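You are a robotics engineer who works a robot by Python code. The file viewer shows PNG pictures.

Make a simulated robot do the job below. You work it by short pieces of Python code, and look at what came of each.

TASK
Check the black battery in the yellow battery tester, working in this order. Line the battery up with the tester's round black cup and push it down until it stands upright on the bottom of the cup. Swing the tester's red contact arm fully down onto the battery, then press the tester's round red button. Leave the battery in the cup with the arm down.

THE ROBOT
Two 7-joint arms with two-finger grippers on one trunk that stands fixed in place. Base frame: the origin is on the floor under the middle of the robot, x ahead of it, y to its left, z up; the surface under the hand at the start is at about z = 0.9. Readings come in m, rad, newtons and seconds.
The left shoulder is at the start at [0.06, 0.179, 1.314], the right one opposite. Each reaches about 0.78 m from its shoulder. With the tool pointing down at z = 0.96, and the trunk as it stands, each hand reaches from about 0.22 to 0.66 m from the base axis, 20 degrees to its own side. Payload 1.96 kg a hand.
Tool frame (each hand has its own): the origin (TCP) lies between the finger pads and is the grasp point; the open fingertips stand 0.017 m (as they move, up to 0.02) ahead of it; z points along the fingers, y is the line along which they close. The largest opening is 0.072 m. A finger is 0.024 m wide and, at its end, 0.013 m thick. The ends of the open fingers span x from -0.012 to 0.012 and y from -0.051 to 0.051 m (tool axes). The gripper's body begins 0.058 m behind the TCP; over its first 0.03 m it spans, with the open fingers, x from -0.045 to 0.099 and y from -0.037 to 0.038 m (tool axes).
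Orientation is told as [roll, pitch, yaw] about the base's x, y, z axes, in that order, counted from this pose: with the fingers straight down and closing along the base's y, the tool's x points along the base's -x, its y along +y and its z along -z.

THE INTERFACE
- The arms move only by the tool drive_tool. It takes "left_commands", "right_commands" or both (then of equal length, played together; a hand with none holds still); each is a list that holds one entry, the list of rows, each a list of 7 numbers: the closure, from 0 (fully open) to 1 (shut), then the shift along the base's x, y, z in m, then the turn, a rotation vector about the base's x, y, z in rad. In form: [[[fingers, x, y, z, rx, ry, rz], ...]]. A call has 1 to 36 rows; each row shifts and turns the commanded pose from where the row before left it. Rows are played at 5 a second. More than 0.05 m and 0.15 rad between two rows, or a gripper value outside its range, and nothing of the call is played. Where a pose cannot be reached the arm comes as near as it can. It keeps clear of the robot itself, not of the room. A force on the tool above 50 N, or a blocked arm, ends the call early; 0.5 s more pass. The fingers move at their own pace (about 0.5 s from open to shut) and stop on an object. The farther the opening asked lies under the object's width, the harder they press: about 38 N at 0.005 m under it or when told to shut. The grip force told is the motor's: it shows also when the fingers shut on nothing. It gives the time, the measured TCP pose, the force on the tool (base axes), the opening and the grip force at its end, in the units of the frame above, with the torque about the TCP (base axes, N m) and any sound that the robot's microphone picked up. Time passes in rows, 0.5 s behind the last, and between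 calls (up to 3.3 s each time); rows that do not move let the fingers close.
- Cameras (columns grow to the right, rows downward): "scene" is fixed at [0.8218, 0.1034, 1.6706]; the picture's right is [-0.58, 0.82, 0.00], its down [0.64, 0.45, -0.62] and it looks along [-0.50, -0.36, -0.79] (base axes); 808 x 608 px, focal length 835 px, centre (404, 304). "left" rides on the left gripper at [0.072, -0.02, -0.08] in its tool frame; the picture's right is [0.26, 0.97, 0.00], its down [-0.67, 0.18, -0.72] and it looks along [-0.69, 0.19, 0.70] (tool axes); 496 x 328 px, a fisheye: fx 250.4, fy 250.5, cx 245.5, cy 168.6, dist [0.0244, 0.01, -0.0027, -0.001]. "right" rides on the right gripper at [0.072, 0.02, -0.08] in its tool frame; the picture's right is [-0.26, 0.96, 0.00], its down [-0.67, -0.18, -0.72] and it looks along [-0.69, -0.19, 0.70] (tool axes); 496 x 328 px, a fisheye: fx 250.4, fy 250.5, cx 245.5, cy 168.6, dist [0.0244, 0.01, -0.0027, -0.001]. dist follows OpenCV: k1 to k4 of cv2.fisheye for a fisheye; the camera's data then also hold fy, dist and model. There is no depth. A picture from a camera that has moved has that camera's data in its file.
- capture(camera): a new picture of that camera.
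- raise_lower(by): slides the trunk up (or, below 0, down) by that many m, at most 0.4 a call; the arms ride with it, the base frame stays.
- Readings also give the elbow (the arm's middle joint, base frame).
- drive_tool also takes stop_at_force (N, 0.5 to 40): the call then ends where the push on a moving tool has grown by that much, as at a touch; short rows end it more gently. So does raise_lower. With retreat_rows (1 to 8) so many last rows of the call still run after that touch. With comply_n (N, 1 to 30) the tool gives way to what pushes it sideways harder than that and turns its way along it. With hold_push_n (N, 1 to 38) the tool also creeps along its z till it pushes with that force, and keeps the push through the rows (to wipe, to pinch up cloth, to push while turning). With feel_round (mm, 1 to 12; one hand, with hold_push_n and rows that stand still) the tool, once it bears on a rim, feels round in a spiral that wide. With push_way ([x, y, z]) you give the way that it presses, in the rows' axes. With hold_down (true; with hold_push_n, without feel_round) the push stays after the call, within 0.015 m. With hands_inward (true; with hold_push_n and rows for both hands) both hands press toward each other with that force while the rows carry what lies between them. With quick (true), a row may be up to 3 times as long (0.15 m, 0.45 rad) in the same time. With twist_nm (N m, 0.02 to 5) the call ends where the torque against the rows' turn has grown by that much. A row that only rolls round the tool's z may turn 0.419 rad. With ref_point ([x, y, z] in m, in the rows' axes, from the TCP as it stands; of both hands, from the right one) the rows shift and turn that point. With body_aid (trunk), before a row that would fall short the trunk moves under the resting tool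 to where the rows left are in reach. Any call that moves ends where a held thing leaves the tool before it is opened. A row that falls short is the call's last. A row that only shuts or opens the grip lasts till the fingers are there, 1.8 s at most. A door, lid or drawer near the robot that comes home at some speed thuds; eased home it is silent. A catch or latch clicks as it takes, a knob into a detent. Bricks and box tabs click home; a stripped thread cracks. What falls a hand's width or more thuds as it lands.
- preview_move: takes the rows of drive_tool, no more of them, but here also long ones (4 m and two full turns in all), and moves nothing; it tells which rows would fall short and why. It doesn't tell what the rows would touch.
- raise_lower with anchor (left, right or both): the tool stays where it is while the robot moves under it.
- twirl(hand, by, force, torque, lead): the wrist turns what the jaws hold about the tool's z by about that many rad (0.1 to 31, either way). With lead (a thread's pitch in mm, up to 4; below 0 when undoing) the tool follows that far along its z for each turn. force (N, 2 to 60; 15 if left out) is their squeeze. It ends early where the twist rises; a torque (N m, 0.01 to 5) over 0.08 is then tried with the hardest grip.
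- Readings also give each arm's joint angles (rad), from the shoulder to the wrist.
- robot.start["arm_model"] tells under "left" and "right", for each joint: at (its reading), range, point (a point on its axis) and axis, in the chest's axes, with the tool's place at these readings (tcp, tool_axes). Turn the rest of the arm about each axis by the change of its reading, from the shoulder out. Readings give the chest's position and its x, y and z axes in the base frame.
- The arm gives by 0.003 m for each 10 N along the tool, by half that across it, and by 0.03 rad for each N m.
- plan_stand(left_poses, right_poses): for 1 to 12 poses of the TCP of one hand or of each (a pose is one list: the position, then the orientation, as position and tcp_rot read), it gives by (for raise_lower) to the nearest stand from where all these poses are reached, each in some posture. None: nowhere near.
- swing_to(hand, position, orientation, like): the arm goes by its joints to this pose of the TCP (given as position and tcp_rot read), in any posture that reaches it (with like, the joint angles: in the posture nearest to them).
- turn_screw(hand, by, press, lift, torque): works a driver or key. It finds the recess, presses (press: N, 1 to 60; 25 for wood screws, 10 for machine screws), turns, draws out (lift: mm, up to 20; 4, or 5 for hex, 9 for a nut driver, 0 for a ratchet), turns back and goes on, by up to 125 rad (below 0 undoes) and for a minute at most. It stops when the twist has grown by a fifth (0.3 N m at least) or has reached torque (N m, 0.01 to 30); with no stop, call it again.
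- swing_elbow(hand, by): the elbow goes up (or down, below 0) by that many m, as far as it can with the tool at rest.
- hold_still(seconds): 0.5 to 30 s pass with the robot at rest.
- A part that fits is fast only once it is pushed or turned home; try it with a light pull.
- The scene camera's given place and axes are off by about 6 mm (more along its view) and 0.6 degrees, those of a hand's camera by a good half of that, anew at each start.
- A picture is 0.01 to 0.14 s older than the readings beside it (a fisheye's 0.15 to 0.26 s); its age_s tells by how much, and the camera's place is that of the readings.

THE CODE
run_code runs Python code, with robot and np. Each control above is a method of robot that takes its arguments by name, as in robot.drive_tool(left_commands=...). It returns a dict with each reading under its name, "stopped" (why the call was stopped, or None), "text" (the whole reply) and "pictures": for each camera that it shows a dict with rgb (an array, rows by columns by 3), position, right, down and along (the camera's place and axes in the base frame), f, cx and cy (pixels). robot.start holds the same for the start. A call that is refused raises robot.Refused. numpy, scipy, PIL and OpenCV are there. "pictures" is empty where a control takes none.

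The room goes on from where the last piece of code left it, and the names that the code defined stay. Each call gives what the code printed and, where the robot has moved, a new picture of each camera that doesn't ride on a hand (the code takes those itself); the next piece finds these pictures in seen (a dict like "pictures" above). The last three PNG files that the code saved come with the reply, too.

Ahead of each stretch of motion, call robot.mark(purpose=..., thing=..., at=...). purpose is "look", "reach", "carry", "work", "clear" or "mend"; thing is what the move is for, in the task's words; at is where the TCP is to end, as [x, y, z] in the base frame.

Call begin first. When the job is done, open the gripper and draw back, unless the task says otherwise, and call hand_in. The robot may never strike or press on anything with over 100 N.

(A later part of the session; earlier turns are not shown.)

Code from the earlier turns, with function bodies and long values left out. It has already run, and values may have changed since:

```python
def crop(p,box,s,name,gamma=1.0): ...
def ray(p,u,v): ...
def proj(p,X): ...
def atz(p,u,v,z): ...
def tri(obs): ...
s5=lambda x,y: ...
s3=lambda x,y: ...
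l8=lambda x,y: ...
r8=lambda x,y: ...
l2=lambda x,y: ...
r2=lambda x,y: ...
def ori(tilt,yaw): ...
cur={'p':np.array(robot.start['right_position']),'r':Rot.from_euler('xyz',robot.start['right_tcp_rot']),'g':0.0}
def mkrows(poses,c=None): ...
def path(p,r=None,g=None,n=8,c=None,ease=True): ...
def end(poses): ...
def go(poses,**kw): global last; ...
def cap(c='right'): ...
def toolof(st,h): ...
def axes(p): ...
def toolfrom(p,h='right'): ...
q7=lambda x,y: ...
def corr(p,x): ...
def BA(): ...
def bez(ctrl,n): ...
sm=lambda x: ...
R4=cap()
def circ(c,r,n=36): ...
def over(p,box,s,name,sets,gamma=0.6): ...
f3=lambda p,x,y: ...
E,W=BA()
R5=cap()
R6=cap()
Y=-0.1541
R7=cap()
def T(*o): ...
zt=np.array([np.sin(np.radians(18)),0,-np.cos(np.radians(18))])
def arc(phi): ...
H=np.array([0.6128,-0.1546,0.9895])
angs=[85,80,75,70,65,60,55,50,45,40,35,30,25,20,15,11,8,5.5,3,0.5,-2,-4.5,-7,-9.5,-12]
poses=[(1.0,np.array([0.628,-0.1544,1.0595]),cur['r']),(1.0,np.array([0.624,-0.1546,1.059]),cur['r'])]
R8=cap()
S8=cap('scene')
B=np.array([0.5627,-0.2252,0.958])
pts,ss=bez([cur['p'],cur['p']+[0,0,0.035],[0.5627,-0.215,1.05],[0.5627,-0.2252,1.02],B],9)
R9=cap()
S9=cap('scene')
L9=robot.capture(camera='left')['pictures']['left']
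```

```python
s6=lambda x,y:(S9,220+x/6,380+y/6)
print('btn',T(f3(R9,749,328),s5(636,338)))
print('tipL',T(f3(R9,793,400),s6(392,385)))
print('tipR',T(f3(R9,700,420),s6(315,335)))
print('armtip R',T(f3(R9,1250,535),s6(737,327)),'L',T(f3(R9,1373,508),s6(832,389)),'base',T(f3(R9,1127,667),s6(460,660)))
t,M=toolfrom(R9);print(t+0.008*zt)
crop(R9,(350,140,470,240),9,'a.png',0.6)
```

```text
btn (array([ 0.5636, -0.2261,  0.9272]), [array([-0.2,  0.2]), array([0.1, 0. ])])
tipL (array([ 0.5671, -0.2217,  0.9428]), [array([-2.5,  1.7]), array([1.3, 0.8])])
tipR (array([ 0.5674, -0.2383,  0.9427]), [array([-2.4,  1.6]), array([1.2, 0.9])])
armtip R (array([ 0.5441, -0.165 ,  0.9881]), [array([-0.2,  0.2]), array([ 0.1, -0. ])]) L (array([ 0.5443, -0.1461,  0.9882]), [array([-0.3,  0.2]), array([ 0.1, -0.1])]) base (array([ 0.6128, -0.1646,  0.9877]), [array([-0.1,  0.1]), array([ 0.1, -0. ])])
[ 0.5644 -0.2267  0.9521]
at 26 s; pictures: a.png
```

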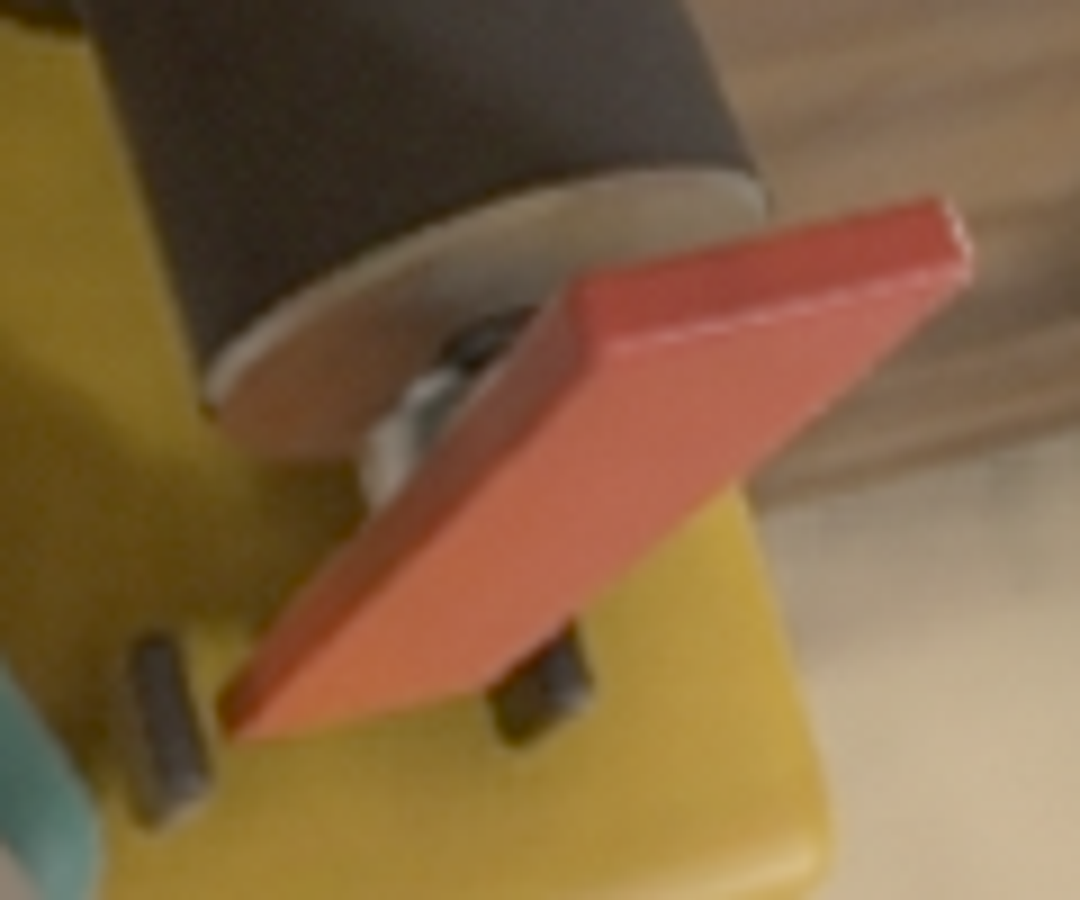

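```python
p0=cur['p'].copy()
dz=np.cumsum([.003,.003,.003,.002,.002,.002,.002,.002,.002,.002,.002,.002])
poses=[(1.0,p0+np.array([-0.0015,0.0025,0])*min(1,d/0.008)-[0,0,d],cur['r']) for d in dz]
robot.mark(purpose='work',thing="tester's round red button",at=[0.5612,-0.2227,0.942])
go(poses,stop_at_force=10)
R10=cap();print(toolfrom(R10)[0]);crop(R10,(0,0,496,328),3,'a.png',0.7)
L10=robot.capture(camera='left')['pictures']['left'];crop(L10,(30,70,170,190),8,'c.png',0.7)
```

```text
time: 28.2
right_position: [0.5625, -0.2226, 0.9443]
right_tcp_rot: [-0.003, -0.318, 0.0]
right_ft_force: [1.5, 1.0, 2.5]
right_wrist_torque: [0.01, -0.03, 0.01]
right_width: 0.0001
right_gripper_force: 32.9
right_joint angles: [0.15, 1.189, 0.068, 1.456, -0.129, 0.183, -0.012]
right_elbow: [0.3225, -0.2152, 1.3816]
right joints allow a turn about the tool's z of: [4.014, -3.84]
chest position: [0.0018, -0.0011, 1.313]
heard: click
stopped in row 10 (right hand): the force on the tool changed by as much as was asked; the commanded pose now lies on the row's line, as far along as the tool got
stopped: stopped in row 10 (right hand): the force on the tool changed by as much as was asked; the commanded pose now lies on the row's line, as far along as the tool got
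[ 0.5627 -0.2228  0.9428]
at 28 s; pictures: scene, a.png, c.png
```

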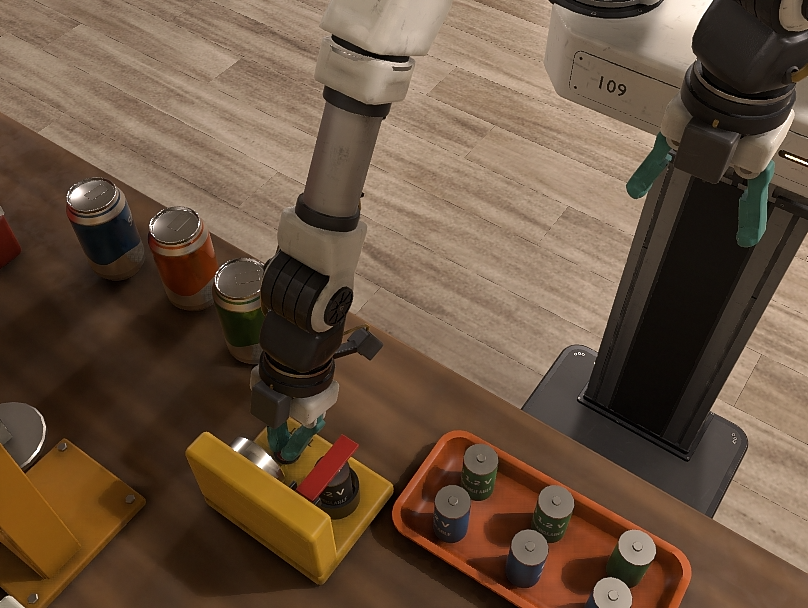

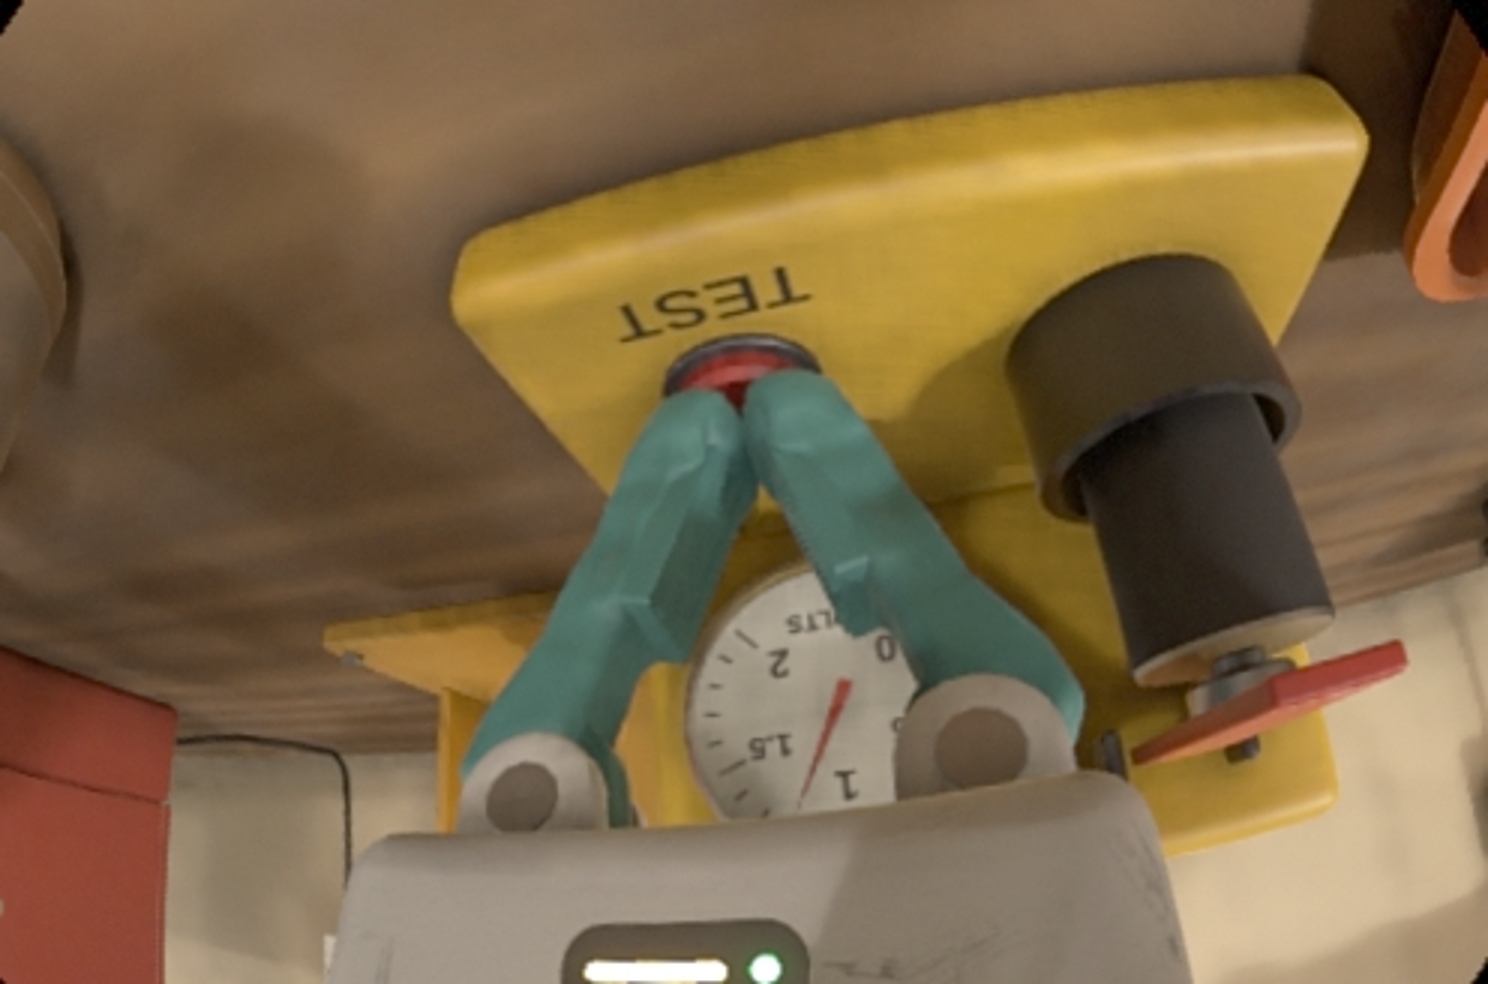

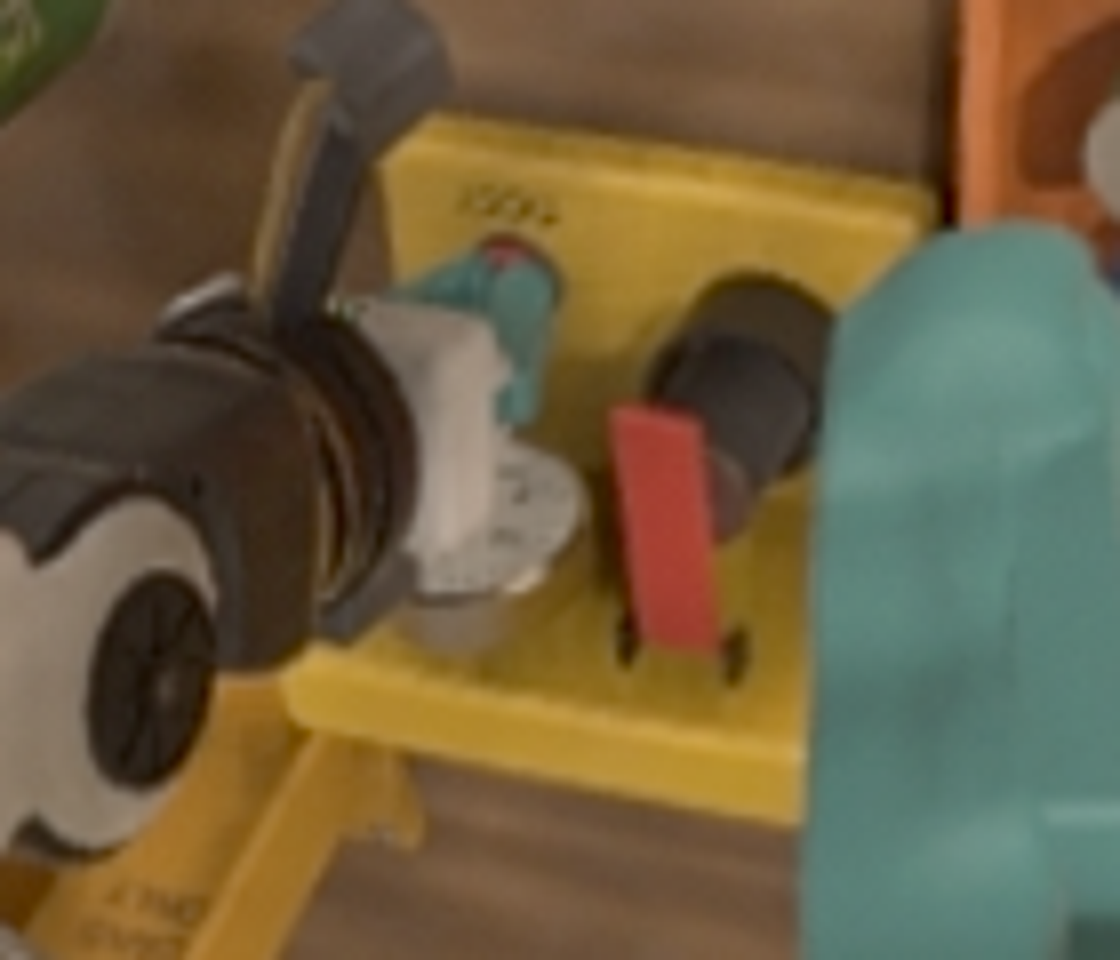

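```python
cur['r']=ori(18,0)
F=np.array([0.51,-0.225,1.13])
pts,ss=bez([cur['p'],cur['p']+[0,0,0.08],F],9)
robot.mark(purpose='clear',thing="tester's round red button",at=F.tolist())
go([(float(1-sm((p[2]-1.03)/0.09)),p,ori(18-8*sm((s-0.4)/0.6),0)) for p,s in zip(pts,ss)])
R11=cap();crop(R11,(0,0,496,328),3,'a.png',0.7)
S11=cap('scene');crop(S11,(220,380,390,540),6,'b.png',0.7)
L11=robot.capture(camera='left')['pictures']['left'];crop(L11,(30,70,170,190),8,'c.png',0.7)
```

```text
time: 30.5
right_position: [0.5091, -0.2253, 1.1283]
right_tcp_rot: [-0.001, -0.178, -0.004]
right_ft_force: [0.1, -0.1, -0.3]
right_wrist_torque: [-0.03, 0.02, -0.03]
right_width: 0.0719
right_gripper_force: 0.0
right_joint angles: [0.211, 0.585, 0.122, 1.808, -0.091, 0.574, -0.038]
right_elbow: [0.2349, -0.2112, 1.5198]
right joints allow a turn about the tool's z of: [3.84, -3.665]
chest position: [0.0016, -0.0011, 1.3131]
stopped: None
at 31 s; pictures: scene, a.png, b.png, c.png
```

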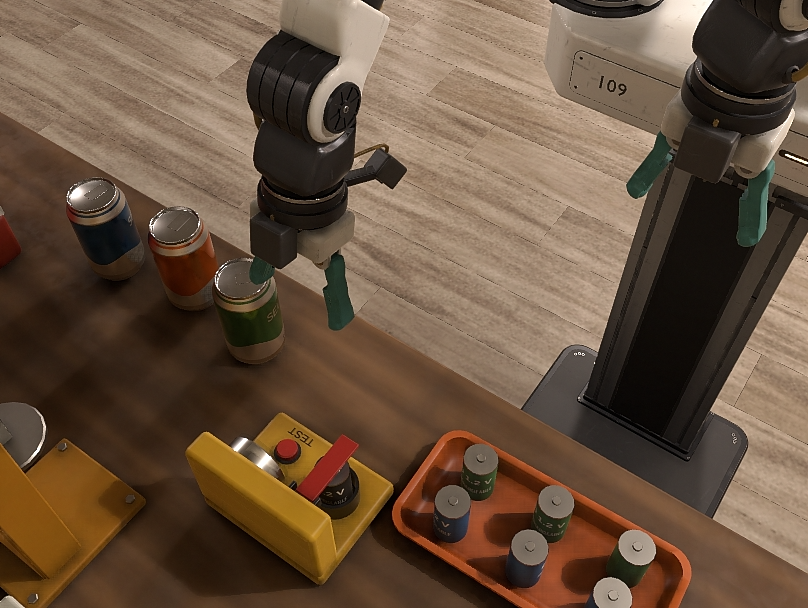

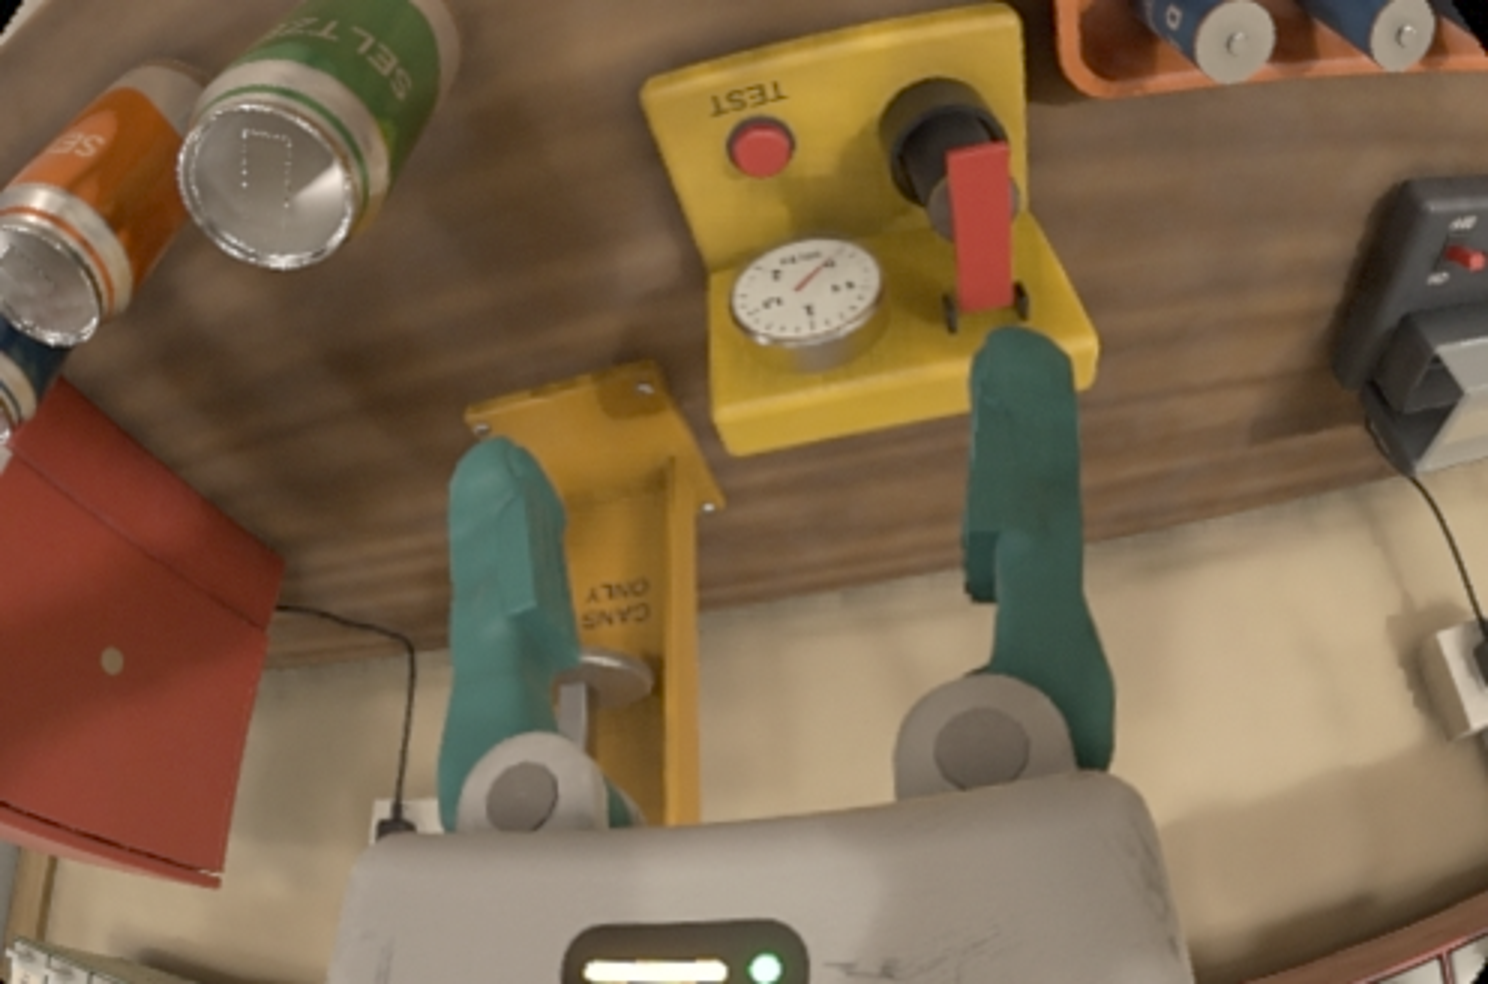

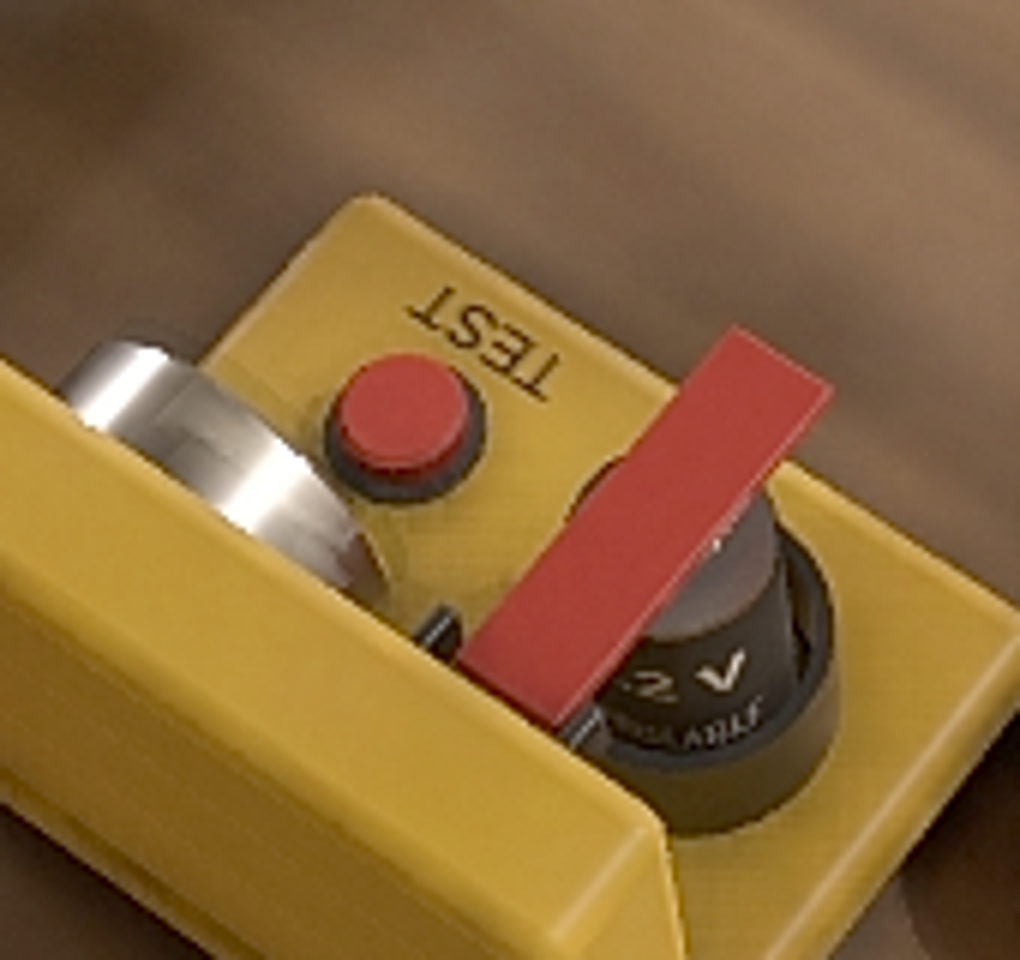

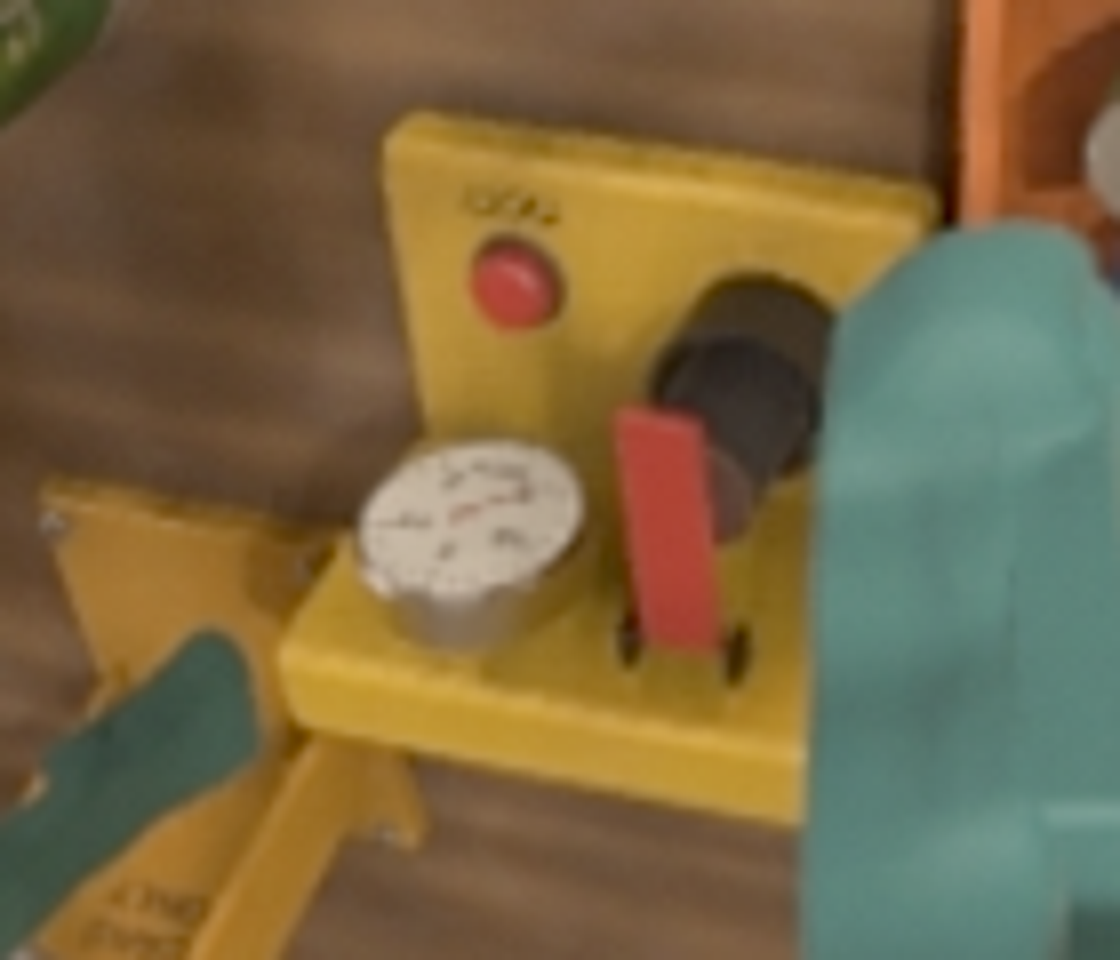

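Request:
hand_in()

```text
Handed in.
```

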